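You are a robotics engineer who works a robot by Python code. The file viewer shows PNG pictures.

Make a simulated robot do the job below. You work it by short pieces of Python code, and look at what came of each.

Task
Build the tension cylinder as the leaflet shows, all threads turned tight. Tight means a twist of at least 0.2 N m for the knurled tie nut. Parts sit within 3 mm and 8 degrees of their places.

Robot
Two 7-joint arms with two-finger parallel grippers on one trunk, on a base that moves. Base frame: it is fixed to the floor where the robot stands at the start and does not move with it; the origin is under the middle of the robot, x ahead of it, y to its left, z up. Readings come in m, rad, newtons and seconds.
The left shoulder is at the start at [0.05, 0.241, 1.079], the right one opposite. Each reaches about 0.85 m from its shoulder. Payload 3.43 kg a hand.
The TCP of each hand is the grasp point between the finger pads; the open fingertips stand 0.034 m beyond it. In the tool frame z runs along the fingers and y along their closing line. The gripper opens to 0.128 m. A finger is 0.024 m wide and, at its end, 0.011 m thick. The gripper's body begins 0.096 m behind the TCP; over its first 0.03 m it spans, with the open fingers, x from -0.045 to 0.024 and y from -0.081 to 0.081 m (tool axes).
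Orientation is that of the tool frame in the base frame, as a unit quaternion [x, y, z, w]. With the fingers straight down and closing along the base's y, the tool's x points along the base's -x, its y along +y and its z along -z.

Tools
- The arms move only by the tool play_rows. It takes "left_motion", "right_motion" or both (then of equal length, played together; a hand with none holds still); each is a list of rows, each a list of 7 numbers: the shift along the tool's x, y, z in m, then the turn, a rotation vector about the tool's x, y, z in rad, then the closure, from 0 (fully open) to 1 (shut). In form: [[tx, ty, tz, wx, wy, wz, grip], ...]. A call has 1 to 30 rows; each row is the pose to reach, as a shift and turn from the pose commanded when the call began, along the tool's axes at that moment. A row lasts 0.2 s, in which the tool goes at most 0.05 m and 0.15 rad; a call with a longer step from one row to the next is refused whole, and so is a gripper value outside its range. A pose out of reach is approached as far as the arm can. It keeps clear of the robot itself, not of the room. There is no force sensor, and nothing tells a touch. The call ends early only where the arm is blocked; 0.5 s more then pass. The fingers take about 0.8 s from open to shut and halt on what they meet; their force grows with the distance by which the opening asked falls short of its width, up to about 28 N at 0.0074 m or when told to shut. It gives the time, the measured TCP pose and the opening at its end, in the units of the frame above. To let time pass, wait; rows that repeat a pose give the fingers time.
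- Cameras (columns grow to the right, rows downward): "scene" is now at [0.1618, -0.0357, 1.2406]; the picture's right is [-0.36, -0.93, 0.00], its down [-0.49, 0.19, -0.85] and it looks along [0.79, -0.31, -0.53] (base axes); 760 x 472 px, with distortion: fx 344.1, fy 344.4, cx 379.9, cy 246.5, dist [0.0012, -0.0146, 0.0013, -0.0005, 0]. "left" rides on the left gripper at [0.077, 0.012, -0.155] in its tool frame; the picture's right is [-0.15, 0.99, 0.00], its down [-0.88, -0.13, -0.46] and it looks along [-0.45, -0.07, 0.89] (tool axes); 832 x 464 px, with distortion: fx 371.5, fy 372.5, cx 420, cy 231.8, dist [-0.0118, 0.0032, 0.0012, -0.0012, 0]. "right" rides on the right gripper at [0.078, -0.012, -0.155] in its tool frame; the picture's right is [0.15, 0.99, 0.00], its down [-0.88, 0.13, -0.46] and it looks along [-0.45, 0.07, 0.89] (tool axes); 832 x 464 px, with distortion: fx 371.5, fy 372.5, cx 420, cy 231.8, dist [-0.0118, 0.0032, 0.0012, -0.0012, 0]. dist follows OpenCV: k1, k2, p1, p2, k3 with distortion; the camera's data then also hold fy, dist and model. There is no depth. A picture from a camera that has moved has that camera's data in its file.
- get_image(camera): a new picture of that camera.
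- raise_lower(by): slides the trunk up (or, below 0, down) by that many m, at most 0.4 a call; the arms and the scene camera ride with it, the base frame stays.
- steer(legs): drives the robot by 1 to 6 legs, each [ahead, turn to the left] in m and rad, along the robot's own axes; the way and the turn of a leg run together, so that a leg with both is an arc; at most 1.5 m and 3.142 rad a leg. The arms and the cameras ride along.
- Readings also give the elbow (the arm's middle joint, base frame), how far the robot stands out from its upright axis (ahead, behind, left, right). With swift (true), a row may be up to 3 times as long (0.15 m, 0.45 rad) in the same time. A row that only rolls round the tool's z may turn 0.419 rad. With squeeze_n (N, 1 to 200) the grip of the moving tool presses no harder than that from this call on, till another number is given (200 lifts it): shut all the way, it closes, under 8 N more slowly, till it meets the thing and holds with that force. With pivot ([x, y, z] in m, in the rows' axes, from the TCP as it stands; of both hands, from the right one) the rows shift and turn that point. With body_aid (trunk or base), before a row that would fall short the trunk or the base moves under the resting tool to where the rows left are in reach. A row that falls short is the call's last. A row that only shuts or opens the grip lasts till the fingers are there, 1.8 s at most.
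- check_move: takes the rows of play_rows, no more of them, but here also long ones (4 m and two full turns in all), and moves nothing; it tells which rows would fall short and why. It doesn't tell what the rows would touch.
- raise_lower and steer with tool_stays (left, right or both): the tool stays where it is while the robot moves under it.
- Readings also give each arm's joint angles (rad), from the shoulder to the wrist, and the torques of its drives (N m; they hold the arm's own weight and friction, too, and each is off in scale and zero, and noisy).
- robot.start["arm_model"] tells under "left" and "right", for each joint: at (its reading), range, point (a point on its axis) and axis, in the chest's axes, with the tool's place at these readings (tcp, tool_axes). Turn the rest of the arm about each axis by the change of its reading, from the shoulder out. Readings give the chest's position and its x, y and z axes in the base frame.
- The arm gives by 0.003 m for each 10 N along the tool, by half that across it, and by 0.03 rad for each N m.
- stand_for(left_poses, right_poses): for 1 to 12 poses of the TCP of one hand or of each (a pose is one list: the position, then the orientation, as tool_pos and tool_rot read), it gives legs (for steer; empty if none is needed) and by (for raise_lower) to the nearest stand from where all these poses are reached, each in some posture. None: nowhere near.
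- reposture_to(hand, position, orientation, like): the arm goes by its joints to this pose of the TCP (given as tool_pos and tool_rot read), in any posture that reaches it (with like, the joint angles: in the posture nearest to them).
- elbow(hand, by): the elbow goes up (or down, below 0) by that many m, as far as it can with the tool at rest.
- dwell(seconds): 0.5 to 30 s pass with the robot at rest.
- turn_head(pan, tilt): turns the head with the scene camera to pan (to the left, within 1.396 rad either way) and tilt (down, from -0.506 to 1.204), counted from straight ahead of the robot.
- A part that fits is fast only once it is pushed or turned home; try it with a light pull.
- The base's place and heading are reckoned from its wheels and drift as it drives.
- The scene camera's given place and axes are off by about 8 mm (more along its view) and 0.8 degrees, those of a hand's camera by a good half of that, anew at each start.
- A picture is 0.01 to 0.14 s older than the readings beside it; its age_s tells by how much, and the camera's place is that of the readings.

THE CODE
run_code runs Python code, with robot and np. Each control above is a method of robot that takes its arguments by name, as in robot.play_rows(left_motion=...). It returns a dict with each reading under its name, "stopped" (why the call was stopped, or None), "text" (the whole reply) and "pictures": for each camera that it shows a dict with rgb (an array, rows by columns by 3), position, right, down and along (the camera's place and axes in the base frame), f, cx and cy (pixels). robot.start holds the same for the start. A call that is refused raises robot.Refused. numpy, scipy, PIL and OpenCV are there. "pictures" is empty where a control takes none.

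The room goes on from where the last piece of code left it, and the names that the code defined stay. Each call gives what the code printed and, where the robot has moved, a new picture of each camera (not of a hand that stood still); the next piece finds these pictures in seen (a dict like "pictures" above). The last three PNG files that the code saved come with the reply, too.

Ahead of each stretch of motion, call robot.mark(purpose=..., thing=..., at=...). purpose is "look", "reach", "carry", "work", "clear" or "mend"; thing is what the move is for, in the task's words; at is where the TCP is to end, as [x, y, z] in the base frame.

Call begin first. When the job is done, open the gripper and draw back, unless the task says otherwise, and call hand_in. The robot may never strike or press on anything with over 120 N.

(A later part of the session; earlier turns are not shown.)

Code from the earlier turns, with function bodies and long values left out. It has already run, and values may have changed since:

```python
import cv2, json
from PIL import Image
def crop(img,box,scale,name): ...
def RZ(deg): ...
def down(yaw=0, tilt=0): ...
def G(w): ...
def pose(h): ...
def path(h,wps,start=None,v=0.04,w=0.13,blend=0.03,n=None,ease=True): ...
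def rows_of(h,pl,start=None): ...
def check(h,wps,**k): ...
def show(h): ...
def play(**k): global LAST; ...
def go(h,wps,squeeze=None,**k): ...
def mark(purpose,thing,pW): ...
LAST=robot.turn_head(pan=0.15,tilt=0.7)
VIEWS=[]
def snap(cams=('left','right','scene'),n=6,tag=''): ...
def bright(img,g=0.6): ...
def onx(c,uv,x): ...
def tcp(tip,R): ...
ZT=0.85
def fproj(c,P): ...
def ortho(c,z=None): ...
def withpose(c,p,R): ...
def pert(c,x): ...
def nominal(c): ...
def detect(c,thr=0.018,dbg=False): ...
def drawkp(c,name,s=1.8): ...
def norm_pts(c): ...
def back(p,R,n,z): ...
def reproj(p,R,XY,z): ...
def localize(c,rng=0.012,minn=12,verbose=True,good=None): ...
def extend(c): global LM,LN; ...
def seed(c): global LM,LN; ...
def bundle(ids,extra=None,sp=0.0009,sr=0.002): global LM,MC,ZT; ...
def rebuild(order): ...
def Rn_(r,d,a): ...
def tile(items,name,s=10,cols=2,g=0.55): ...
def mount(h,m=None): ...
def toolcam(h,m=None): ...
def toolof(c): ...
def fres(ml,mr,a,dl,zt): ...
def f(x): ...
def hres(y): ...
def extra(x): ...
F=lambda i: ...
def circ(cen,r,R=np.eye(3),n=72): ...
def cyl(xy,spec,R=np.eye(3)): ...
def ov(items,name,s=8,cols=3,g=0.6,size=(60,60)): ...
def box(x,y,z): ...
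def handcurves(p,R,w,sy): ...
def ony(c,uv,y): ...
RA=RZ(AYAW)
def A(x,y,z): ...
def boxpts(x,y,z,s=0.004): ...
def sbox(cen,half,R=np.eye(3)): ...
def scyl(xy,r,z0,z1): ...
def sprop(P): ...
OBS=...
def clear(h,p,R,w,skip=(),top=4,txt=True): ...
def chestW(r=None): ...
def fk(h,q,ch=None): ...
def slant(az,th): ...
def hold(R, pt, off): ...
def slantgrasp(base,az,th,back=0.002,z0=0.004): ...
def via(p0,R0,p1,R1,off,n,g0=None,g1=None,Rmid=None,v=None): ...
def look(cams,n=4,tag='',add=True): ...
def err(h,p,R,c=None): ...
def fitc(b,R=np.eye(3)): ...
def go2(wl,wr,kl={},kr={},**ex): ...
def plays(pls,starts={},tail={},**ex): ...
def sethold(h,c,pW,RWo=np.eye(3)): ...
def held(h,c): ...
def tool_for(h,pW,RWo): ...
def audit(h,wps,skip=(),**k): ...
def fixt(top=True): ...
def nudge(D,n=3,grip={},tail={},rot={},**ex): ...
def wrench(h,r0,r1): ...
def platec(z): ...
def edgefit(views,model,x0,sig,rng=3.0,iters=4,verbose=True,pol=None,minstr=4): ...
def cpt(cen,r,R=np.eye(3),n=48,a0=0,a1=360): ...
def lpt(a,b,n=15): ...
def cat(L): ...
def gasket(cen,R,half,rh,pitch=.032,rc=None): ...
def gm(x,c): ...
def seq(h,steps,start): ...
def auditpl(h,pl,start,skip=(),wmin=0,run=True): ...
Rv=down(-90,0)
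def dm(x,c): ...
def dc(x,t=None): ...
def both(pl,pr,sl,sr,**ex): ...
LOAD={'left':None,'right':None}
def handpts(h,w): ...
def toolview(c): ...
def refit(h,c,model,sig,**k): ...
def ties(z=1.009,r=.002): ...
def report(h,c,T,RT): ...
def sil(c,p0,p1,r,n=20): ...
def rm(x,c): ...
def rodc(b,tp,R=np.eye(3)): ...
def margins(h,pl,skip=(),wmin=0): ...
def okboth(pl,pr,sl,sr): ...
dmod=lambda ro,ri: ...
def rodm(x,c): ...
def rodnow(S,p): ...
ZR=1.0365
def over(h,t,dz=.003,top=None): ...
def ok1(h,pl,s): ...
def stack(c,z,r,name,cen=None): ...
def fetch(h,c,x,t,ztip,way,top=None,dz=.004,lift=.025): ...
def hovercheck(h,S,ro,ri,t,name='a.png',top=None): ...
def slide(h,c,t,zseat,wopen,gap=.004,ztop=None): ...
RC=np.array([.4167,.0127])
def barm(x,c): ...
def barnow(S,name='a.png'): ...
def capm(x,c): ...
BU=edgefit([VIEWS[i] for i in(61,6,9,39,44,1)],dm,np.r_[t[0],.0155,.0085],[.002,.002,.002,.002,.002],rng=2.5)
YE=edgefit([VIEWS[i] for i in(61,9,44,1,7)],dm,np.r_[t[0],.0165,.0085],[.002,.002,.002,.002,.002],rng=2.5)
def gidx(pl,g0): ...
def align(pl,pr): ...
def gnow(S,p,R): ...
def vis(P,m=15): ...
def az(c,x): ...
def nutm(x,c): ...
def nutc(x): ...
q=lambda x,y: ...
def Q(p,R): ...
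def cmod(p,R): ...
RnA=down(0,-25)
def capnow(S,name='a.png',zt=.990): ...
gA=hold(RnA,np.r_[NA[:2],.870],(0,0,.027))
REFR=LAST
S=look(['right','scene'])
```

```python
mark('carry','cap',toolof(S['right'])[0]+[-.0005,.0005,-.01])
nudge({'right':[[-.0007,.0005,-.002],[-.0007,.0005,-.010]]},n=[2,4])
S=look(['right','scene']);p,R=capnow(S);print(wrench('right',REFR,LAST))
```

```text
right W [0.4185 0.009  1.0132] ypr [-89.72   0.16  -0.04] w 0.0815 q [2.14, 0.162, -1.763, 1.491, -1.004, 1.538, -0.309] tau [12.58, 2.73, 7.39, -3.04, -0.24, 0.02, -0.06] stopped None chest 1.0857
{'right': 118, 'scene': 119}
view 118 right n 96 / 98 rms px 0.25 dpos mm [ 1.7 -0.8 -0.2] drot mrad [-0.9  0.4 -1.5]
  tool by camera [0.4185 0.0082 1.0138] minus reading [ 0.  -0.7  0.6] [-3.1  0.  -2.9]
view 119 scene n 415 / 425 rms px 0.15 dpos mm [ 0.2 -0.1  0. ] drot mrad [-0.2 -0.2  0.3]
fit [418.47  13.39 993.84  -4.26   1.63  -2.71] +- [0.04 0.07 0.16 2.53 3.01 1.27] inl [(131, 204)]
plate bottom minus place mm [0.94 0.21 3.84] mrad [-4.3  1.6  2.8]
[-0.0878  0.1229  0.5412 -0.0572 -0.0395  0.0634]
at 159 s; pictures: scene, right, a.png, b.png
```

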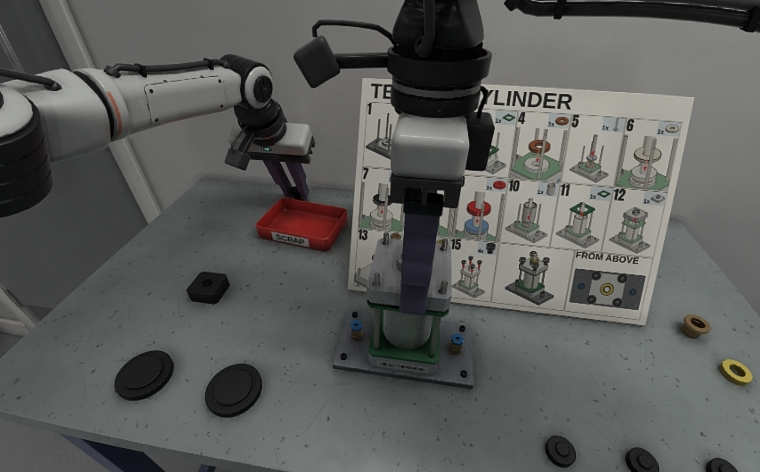

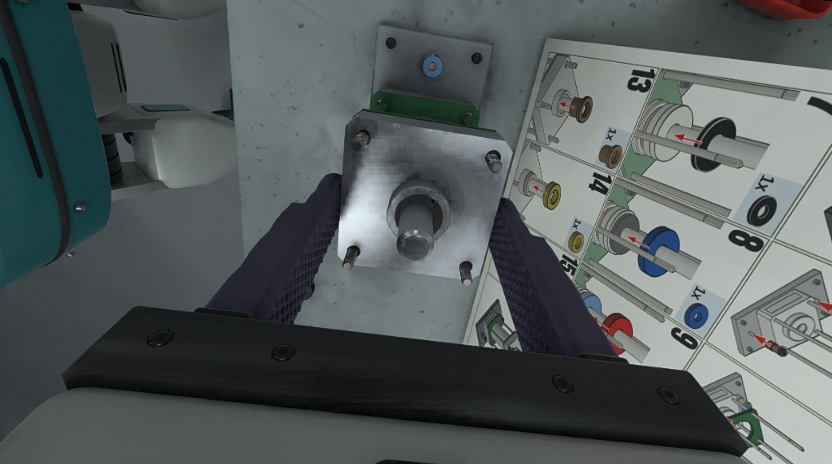

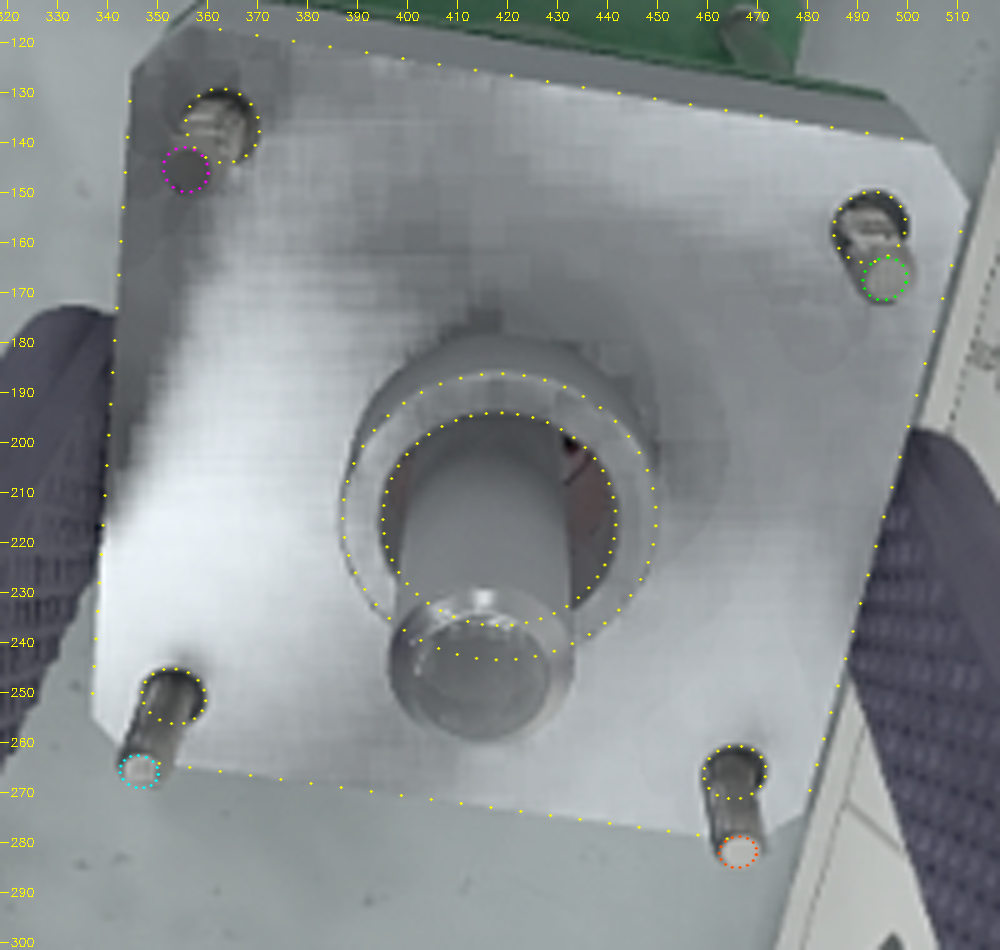

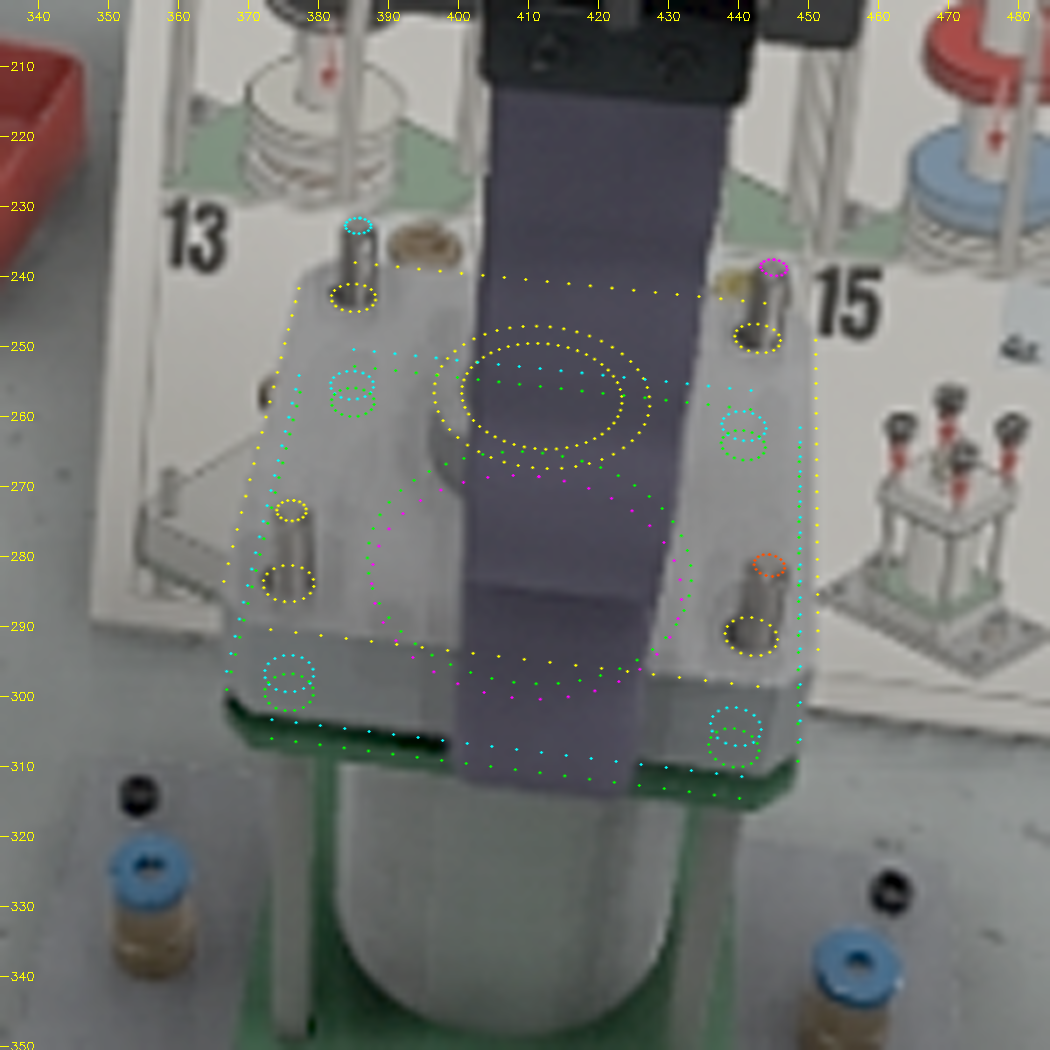

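```python
mark('carry','cap',toolof(S['right'])[0]+[-.001,0,-.004])
nudge({'right':[[-.0015,-.0002,-.001],[-.0015,-.0002,-.0058]]},n=[2,3])
S=look(['right','scene']);p,R=capnow(S);print(wrench('right',REFR,LAST))
xr=edgefit([S['right']],lambda x,c:cat([cpt(x[:3],.0058),cpt(x[:3]-[0,0,.002],.008,a0=180,a1=360,n=24)]),np.r_[RC,1.0365],[.001,.001,.0003]);print(xr[:2]-p[:2])
```

```text
right W [0.4166 0.0083 1.0092] ypr [-89.72  -0.1   -0.06] w 0.0815 q [2.136, 0.162, -1.766, 1.499, -1.009, 1.531, -0.302] tau [10.39, 1.33, 6.53, -2.12, 0.14, -0.55, -0.06] stopped None chest 1.0858
{'right': 120, 'scene': 121}
view 120 right n 93 / 97 rms px 0.22 dpos mm [ 0.9 -1.5 -0.5] drot mrad [-0.4  0.1 -1.2]
  tool by camera [0.4172 0.0081 1.0099] minus reading [ 0.6 -0.2  0.7] [-0.5 -1.  -2.7]
view 121 scene n 402 / 410 rms px 0.14 dpos mm [ 0.2 -0.1 -0. ] drot mrad [-0.2 -0.2  0.3]
fit [417.21  13.31 989.98  -6.85   4.37  -4.05] +- [0.04 0.08 0.17 2.45 2.82 1.28] inl [(139, 202)]
plate bottom minus place mm [-0.37  0.09 -0.02] mrad [-6.8  4.4  1.4]
[-0.6531  2.4665 -5.2016 -0.037  -0.0135  0.0592]
fit [ 417.19   13.02 1036.59] +- [0.05 0.18 0.28] inl [(37, 60)]
[-0.     -0.0003]
at 161 s; pictures: scene, right, a.png, b.png
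```

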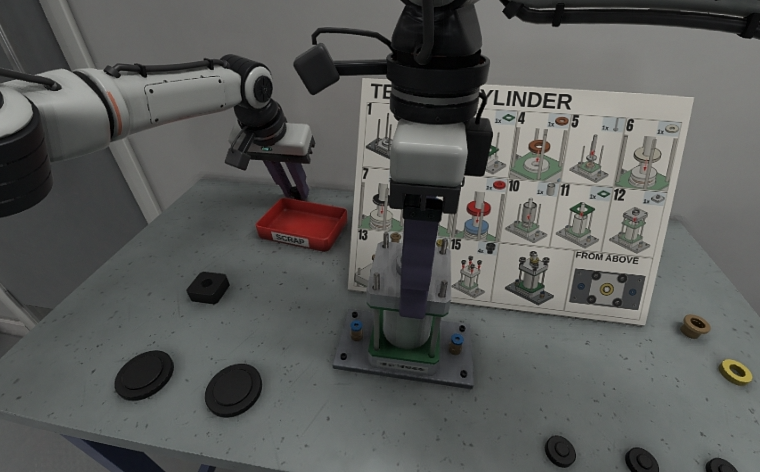

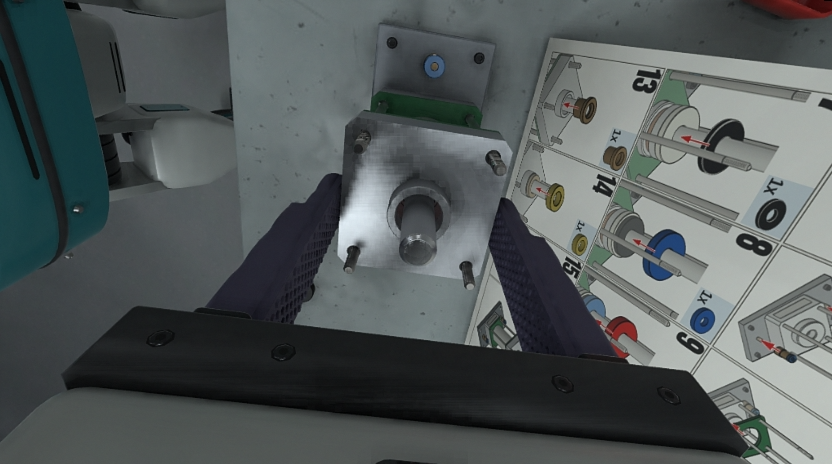

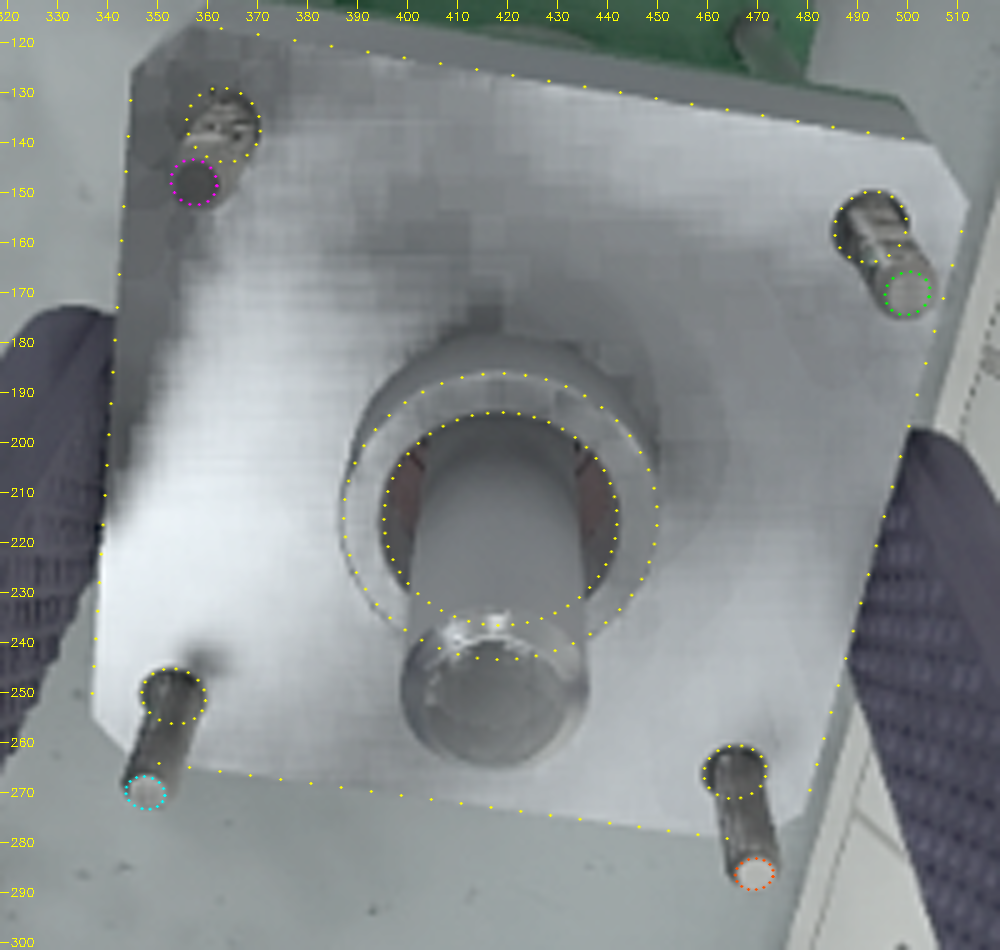

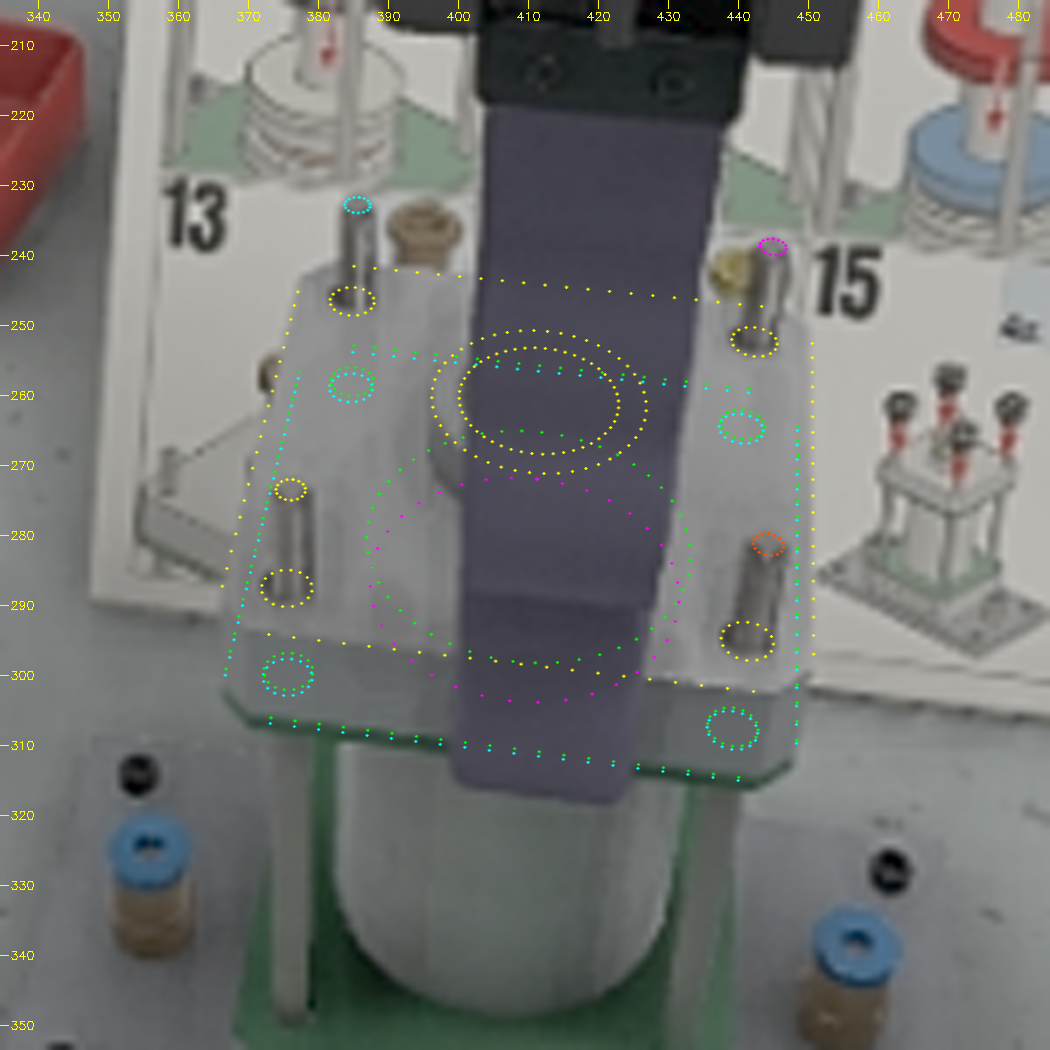

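```python
RC=np.array([.4172,.0131]);print(ZR)
LOAD['right']=None
OBS['cap']=sbox(A(0,0,.9807),[.041,.041,.0093],RA);OBS['capboss']=scyl(RC,.0157,.99,1.0016)
sr=toolof(S['right']);p1=sr[0]
hb=tcp([BU[0],BU[1],BU[2]+.022],Rv)
pr=seq('right',[('g',G(.098)),('m',[(p1+[0,-.025,.014],None,None,.02),(np.array([.425,-.11,1.035]),Rv,G(.09),.04),(np.array([.475,-.31,.985]),Rv,G(.055),.045),(hb+[0,0,.015],Rv,G(.046),.03),(hb,Rv,None,.012)],dict(blend=.03))],sr)
margins('right',pr)
if ok1('right',pr,sr):
    mark('reach','bronze bush',hb);plays({'right':pr},{'right':sr})
    S=look(['right','scene']);err('right',hb,Rv,S['right'])
    xb=edgefit([S['right'],VIEWS[84]],dm,BU,[.002,.002,.001,.0005,.0005],rng=4)
    xy=edgefit([S['right']],dm,YE,[.002,.002,.0002,.0005,.0005],rng=4)
    ov([(S['right'],xb[:3],[circ(xb[:3],xb[3]),circ(xb[:3],xb[4]),circ(xb[:3]-[0,0,.004],xb[3]),circ(np.r_[xb[:2],ZT],.0113)]),(S['right'],xy[:3],[circ(xy[:3],xy[3]),circ(xy[:3],xy[4]),circ(np.r_[xy[:2],ZT],xy[3])])],'a.png',s=8,size=(90,90))
```

```text
1.0365
right 15 rows: tip/cap 8@0 tip/gasket2 8@0 tip/tie0 14@2 tip/tie3 14@2 finger/tie0 20@1 tip/bush 23@14
every row is in reach
right W [ 0.5    -0.3716  0.9231] ypr [-89.72   0.16  -0.04] w 0.0457 q [2.0, 0.979, -1.963, 1.489, -1.332, 1.56, -1.112] tau [11.27, -2.77, 7.43, -0.24, -0.26, -0.06, 0.06] stopped None chest 1.0867
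{'right': 122, 'scene': 123}
view 122 right n 187 / 201 rms px 0.27 dpos mm [ 0.  -0.8  1. ] drot mrad [ 0.8  0.9 -1.9]
  tool by camera [ 0.4999 -0.3714  0.9237] minus reading [-0.   0.2  0.6] [-0.4  0.4 -2.3]
view 123 scene n 408 / 424 rms px 0.14 dpos mm [ 0.3 -0.1  0.1] drot mrad [-0.2  0.   0.2]
right err mm [-1.2  1.6 -2.9] mrad [2.3 1.2 2.6]
fit [ 501.07 -373.02  870.7    14.45    8.7 ] +- [0.05 0.05 0.13 0.04 0.05] inl [(70, 72), (70, 72)]
fit [ 440.23 -396.63  858.86   15.76    8.65] +- [0.11 0.14 0.2  0.09 0.11] inl [(47, 52)]
at 164 s; pictures: scene, right, a.png
```

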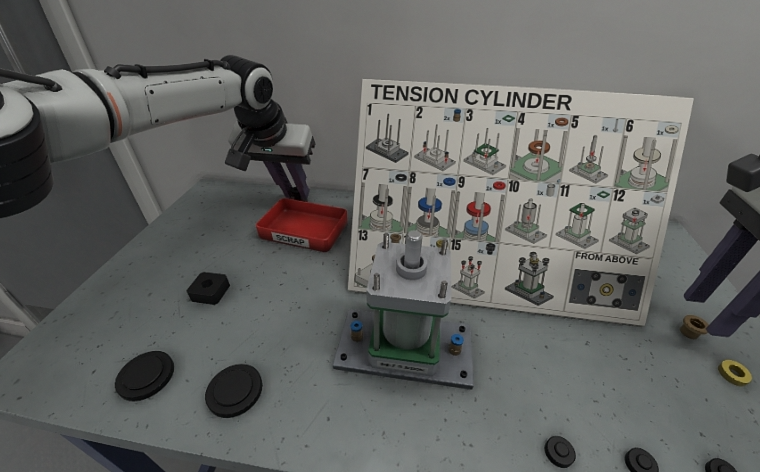

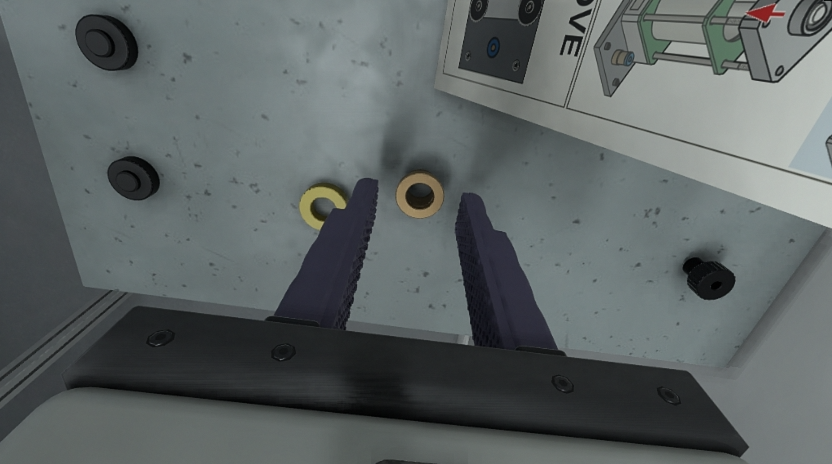

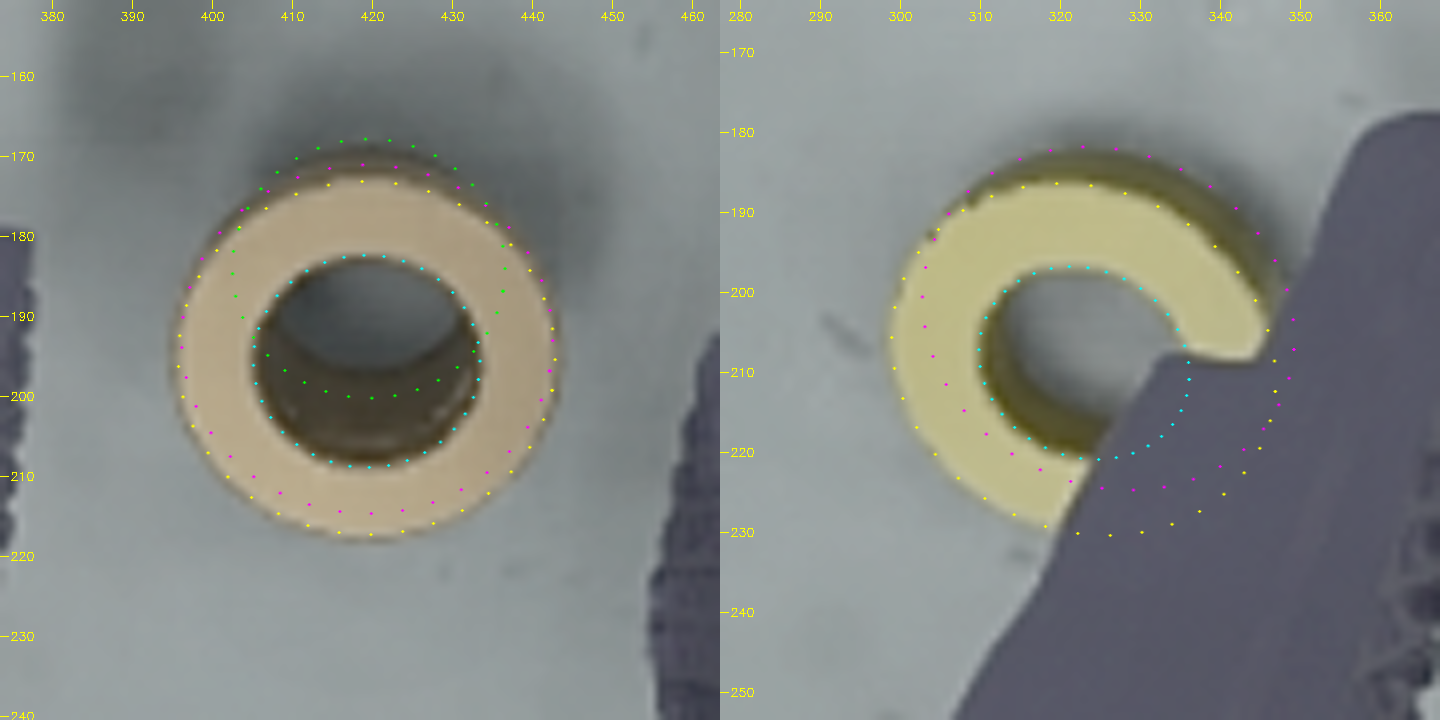

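```python
cv_=[circ(xb[:3],.015),circ(xb[:3]-[0,0,.004],.015),circ(xb[:3]-[0,0,.007],.015),circ(np.r_[xb[:2],ZT],.0113)]
ov([(VIEWS[i],xb[:3]-[0,0,.008],cv_) for i in(123,9,84,89,69,65)],'a.png',s=8,size=(64,64),g=.5)
```

```text
at 164 s; pictures: a.png
```

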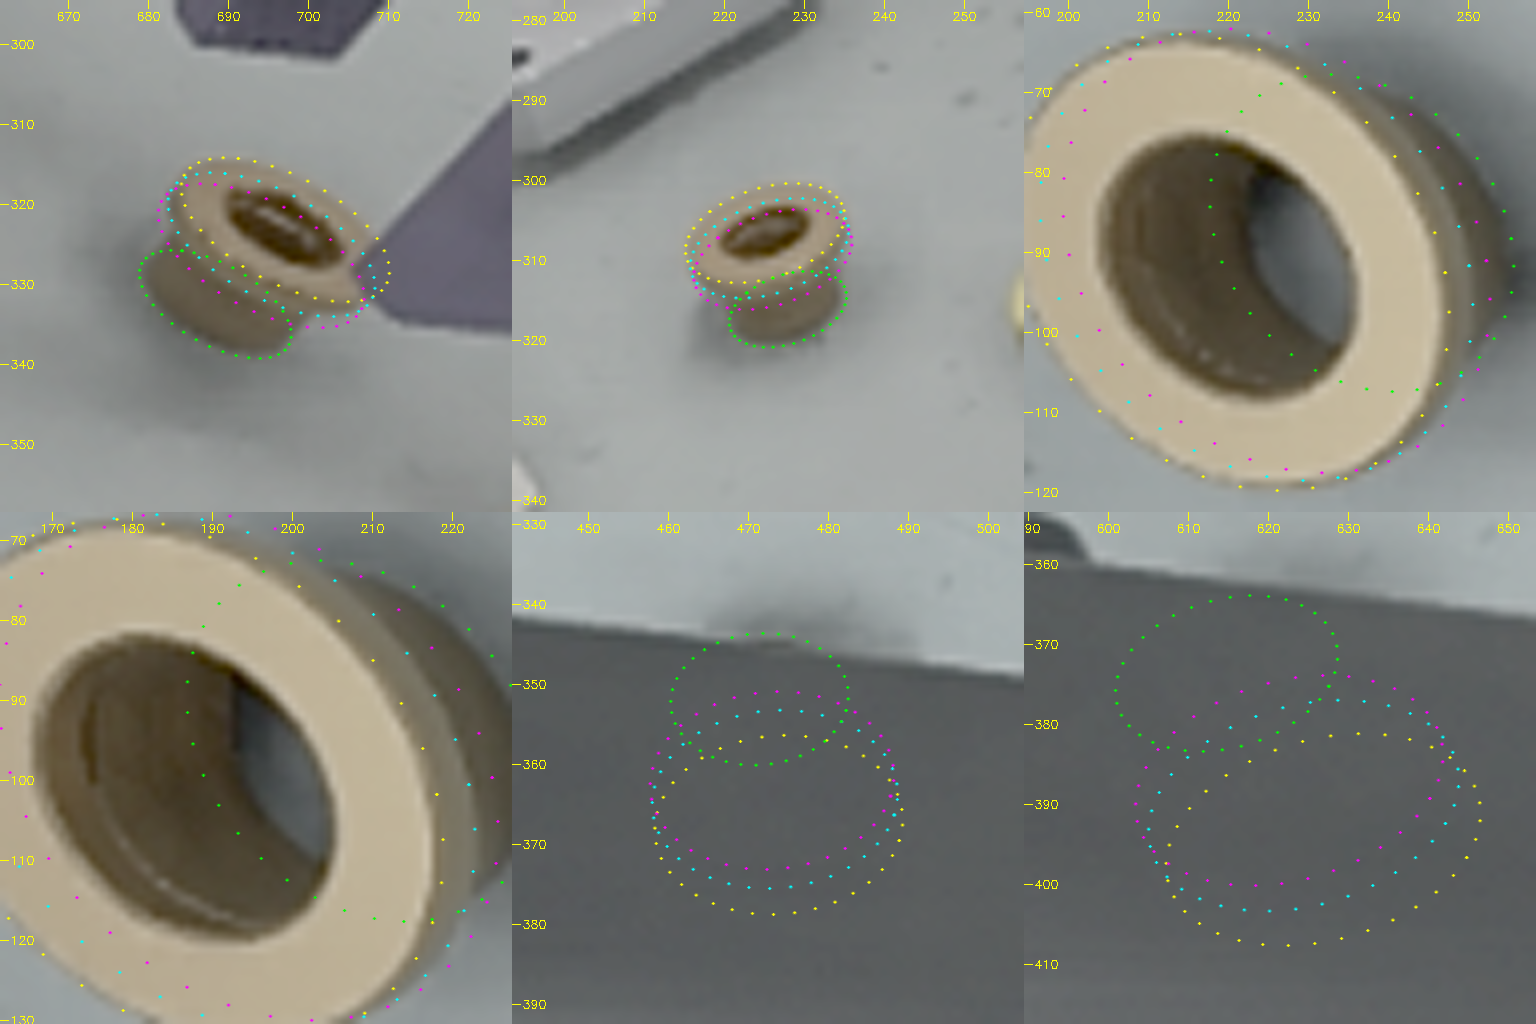

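```python
xb[3]=.015;OBS.pop('bush',None)
s,pr,pO=fetch('right',S['right'],xb,.0206,xb[2]-.006,[[.47,-.30,1.0],[.425,-.12,1.10]])
margins('right',pr,skip=('table',))
if ok1('right',pr,s):
    mark('carry','bronze bush',pO);plays({'right':pr},{'right':s})
    S=look(['right','scene']);hovercheck('right',S,.01445,.0087,.0206)
```

```text
right 26 rows: load/prod 8@25 tip/yellow 15@4 tip/prod 19@25 load/card 32@9 load/yellow 34@2 tip/card 37@9
every row is in reach
right W [0.4184 0.0123 1.0895] ypr [-89.87   0.16  -0.04] w 0.0284 q [2.255, 0.112, -1.733, 1.311, -0.894, 1.679, -0.394] tau [11.05, 2.38, 6.23, -3.26, -0.18, 0.08, -0.01] stopped None chest 1.0871
{'right': 124, 'scene': 125}
view 124 right n 167 / 177 rms px 0.21 dpos mm [ 0.5 -1.8 -0.5] drot mrad [-0.6 -0.6 -1.5]
  tool by camera [0.419  0.0114 1.0893] minus reading [ 0.6 -0.9 -0.2] [-2.   0.6  0.4]
view 125 scene n 417 / 429 rms px 0.15 dpos mm [ 0.1 -0.2  0.1] drot mrad [-0.1 -0.3  0.3]
fit [-0.1   0.    0.29 -1.63 -0.04 -0.  ] +- [0.08 0.21 0.42 4.82 4.92 0.1 ] inl [(45, 58)]
right part minus place mm [ 1.65 -1.7   4.49] mrad [-0.9  1.3  2.6]
at 170 s; pictures: scene, right, a.png
```

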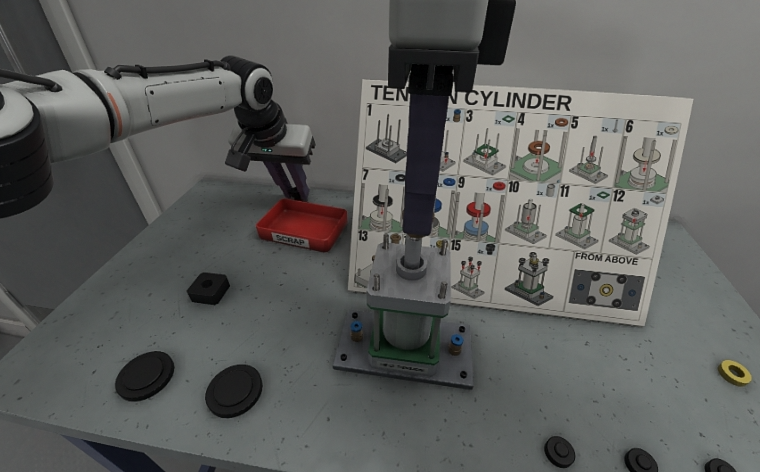

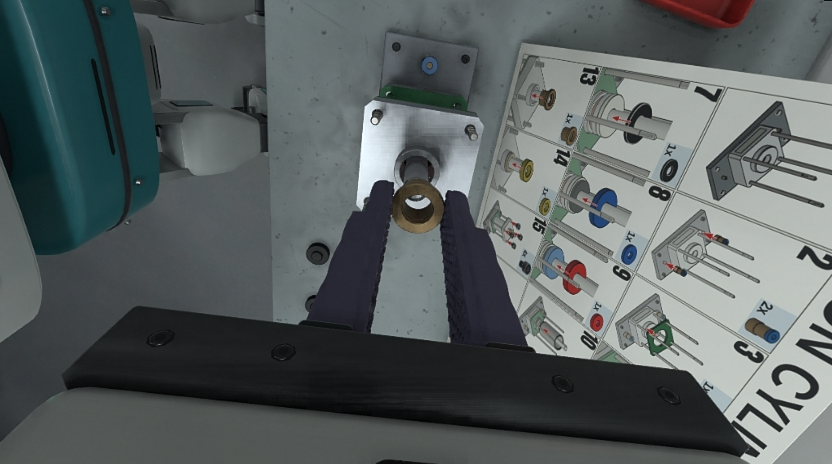

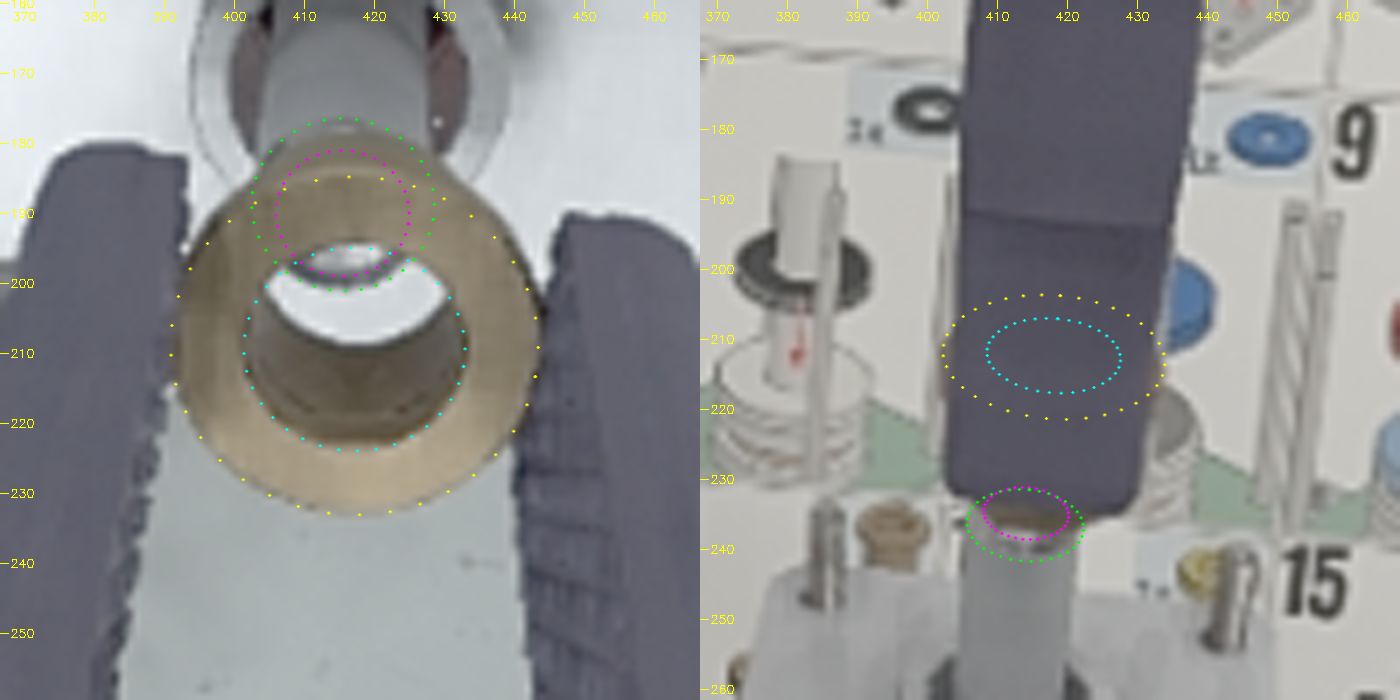

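```python
REFR=LAST
mark('carry','bronze bush',toolof(S['right'])[0]+[-.0016,.0016,-.044])
nudge({'right':[[-.0016,.0016,-.002],[-.0016,.0016,-.010],[-.0016,.0016,-.036],[-.0016,.0016,-.044]]},n=[2,2,2,3])
S=look(['right','scene']);hovercheck('right',S,.01445,.0087,0,top=np.r_[RC,1.0061]);print(wrench('right',REFR,LAST))
```

```text
right W [0.4164 0.0146 1.0451] ypr [-89.87  -0.14  -0.21] w 0.0284 q [2.197, 0.127, -1.761, 1.414, -0.942, 1.585, -0.344] tau [11.49, 2.32, 7.05, -2.58, -0.14, -0.61, -0.02] stopped None chest 1.0871
{'right': 126, 'scene': 127}
view 126 right n 139 / 145 rms px 0.21 dpos mm [-0.5 -0.9  0.3] drot mrad [-1.9 -0.8 -1.5]
  tool by camera [0.4175 0.0144 1.0451] minus reading [ 1.1 -0.3  0. ] [-0.2 -2.4 -0.2]
view 127 scene n 414 / 423 rms px 0.15 dpos mm [ 0.1 -0.1 -0.1] drot mrad [-0.1 -0.6  0.2]
fit [-0.06  0.18  0.12 -0.6   0.08  0.  ] +- [0.07 0.18 0.41 4.86 4.88 0.1 ] inl [(41, 59)]
right part minus place mm [ 0.11  1.38 11.43] mrad [-4.9  1.4  2. ]
[-0.1972  2.2704 -0.0833  0.0224 -0.1525  0.0282]
at 173 s; pictures: scene, right, a.png
```

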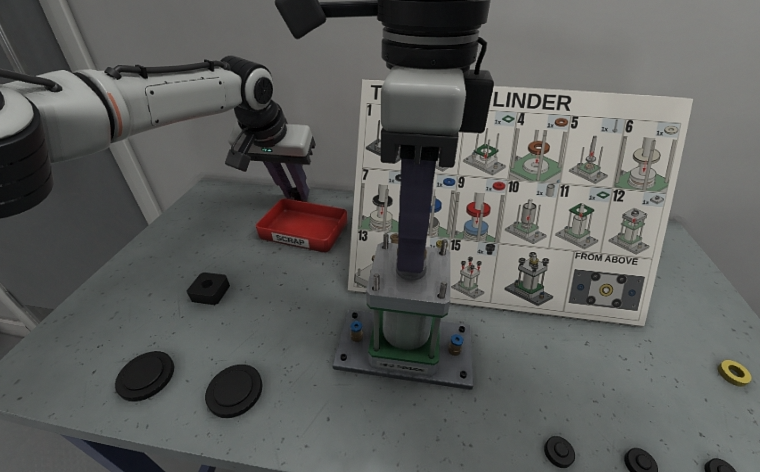

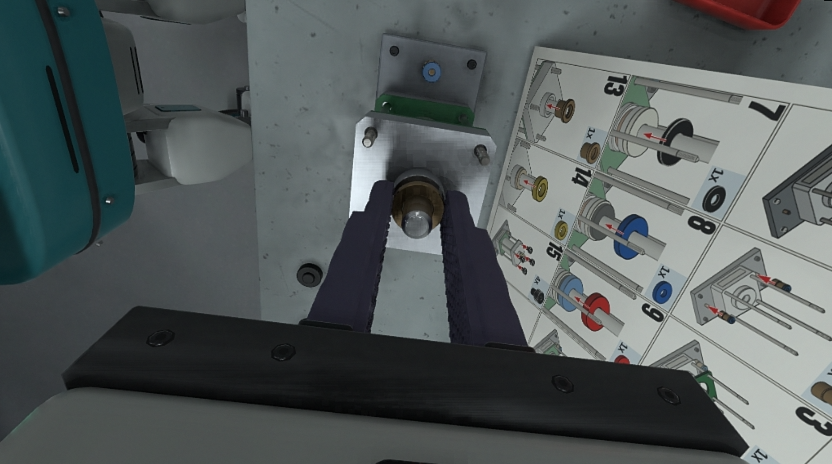

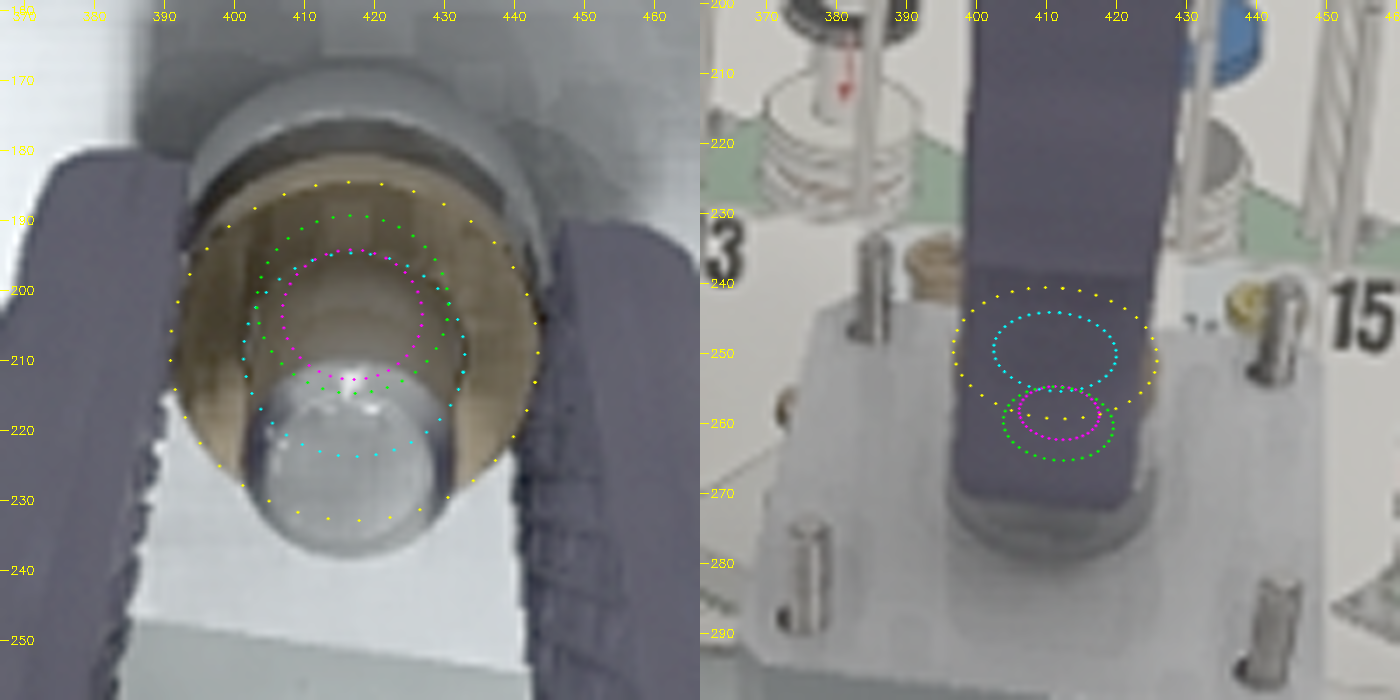

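```python
LOAD['right']=None
sr=toolof(S['right']);p1=sr[0]+[0,-.001,-.0083]
hy=tcp([xy[0],xy[1],xy[2]+.02],Rv)
pr=seq('right',[('m',[(p1,None,None,.003)],dict(ease=False)),('g',G(.042)),('m',[(p1+[0,-.02,.012],None,None,.018),(np.array([.42,-.10,1.05]),Rv,G(.046),.04),(np.array([.437,-.32,.975]),Rv,G(.048),.045),(hy+[0,0,.015],Rv,G(.048),.03),(hy,Rv,None,.012)],dict(blend=.03))],sr)
margins('right',pr[4:])
if ok1('right',pr,sr):
    mark('reach','yellow ring',hy);plays({'right':pr},{'right':sr})
    S=look(['right','scene']);err('right',hy,Rv,S['right'])
    xy=edgefit([S['right']],dm,xy,[.002,.002,.0002,.0005,.0005],rng=4)
    xs=edgefit([S['scene']],lambda x,c:cat([cpt(x[:3],.0147,a0=50,a1=310)]),np.r_[RC,1.0061],[.0003,.0006,.003],rng=3)
    ov([(S['right'],xy[:3],[circ(xy[:3],xy[3]),circ(xy[:3],xy[4]),circ(np.r_[xy[:2],ZT],xy[3])]),(S['scene'],np.r_[RC,1.0061],[circ(np.r_[RC,1.0061],.0147),circ(np.r_[RC,1.0016],.0157)])],'a.png',s=8,size=(90,90))
```

```text
right 15 rows: tip/tie3 4@1 tip/tie0 4@1 tip/capboss 7@0 tip/prod 13@0 tip/cap 16@0 tip/yellow 21@14
every row is in reach
right W [ 0.4389 -0.3959  0.9111] ypr [-90.13   0.16  -0.04] w 0.0481 q [2.087, 1.199, -2.023, 1.742, -1.384, 1.573, -1.07] tau [8.94, -4.22, 7.6, -0.4, -0.2, -0.01, -0.08] stopped None chest 1.087
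{'right': 128, 'scene': 129}
view 128 right n 197 / 214 rms px 0.26 dpos mm [ 0.7 -1.3  0.9] drot mrad [-0.6  0.3 -1.3]
  tool by camera [ 0.4381 -0.396   0.9122] minus reading [-0.8 -0.1  1.1] [-0.1 -0.5  1.1]
view 129 scene n 409 / 422 rms px 0.15 dpos mm [ 0.2 -0.1  0.1] drot mrad [-0.1 -0.2  0.3]
right err mm [-2.1  0.6 -0.7] mrad [ 2.6  0.2 -1.1]
fit [ 440.18 -396.47  858.86   15.79    8.75] +- [0.07 0.1  0.2  0.06 0.08] inl [(69, 72)]
fit [ 417.12   13.38 1002.83] +- [0.3  0.18 0.34] inl [(27, 39)]
at 177 s; pictures: scene, right, a.png
```

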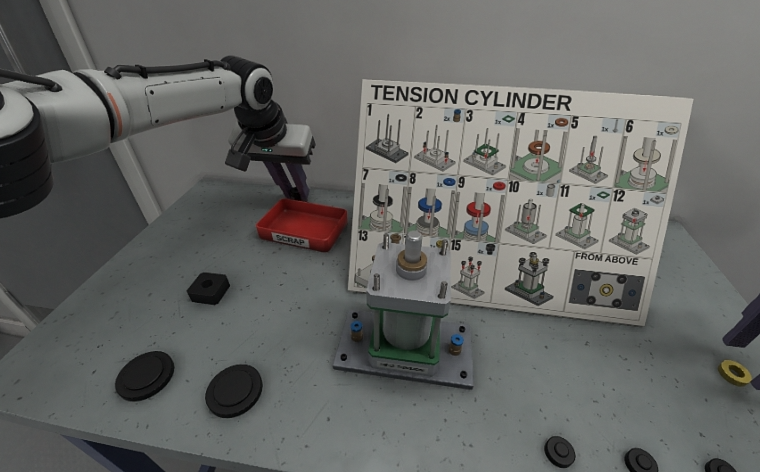

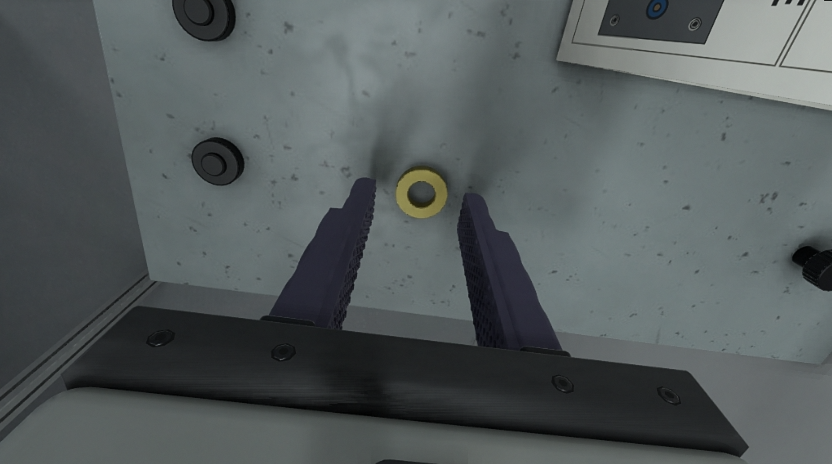

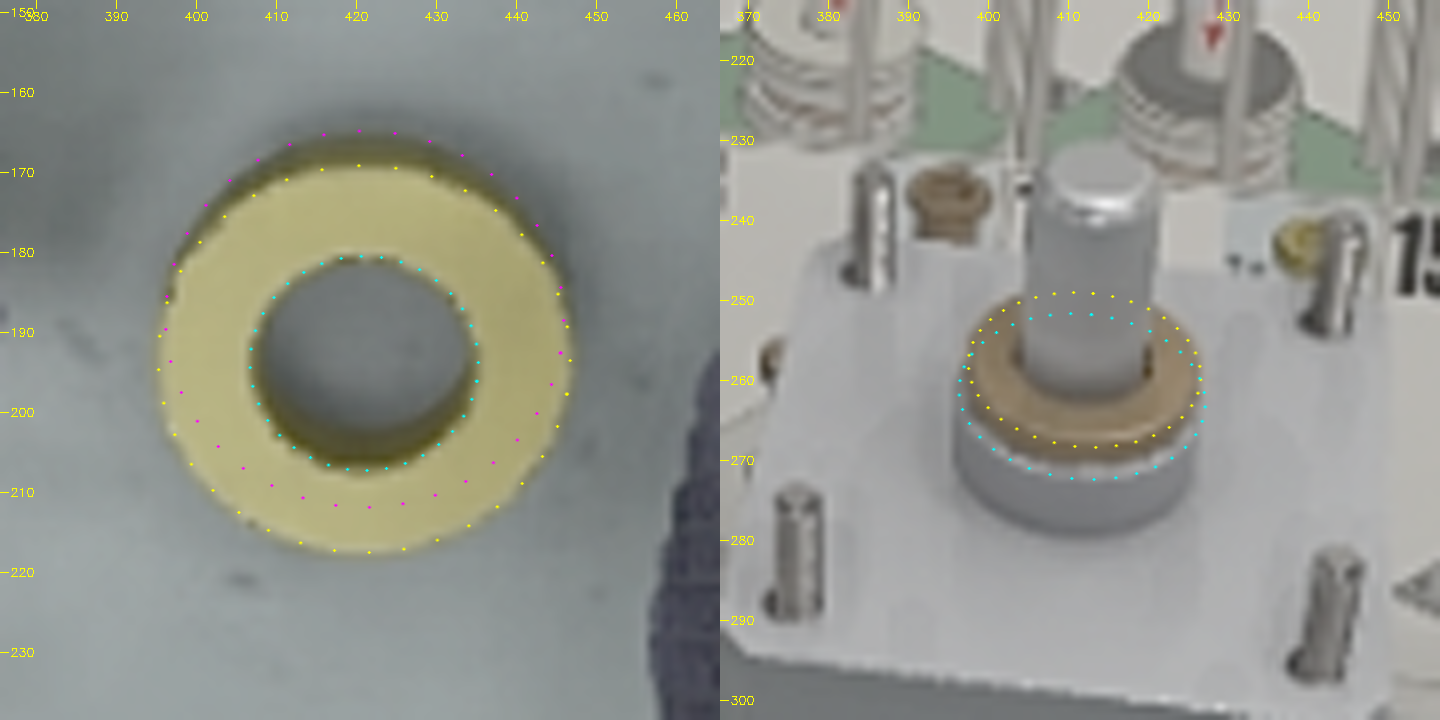

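```python
ims=[]
for i,box in((120,(470,80,640,340)),(116,(470,70,640,330))):
    x0,y0,x1,y1=box;ims.append(cv2.resize(np.rot90(bright(VIEWS[i]['rgb'],.8)[y0:y1,x0:x1]).copy(),None,fx=6,fy=6,interpolation=cv2.INTER_CUBIC))
Image.fromarray(ims[0]).save('a.png')
crop(bright(S['scene']['rgb'],.8),(440,220,660,325),7,'b.png')
```

```text
at 177 s; pictures: a.png, b.png
```

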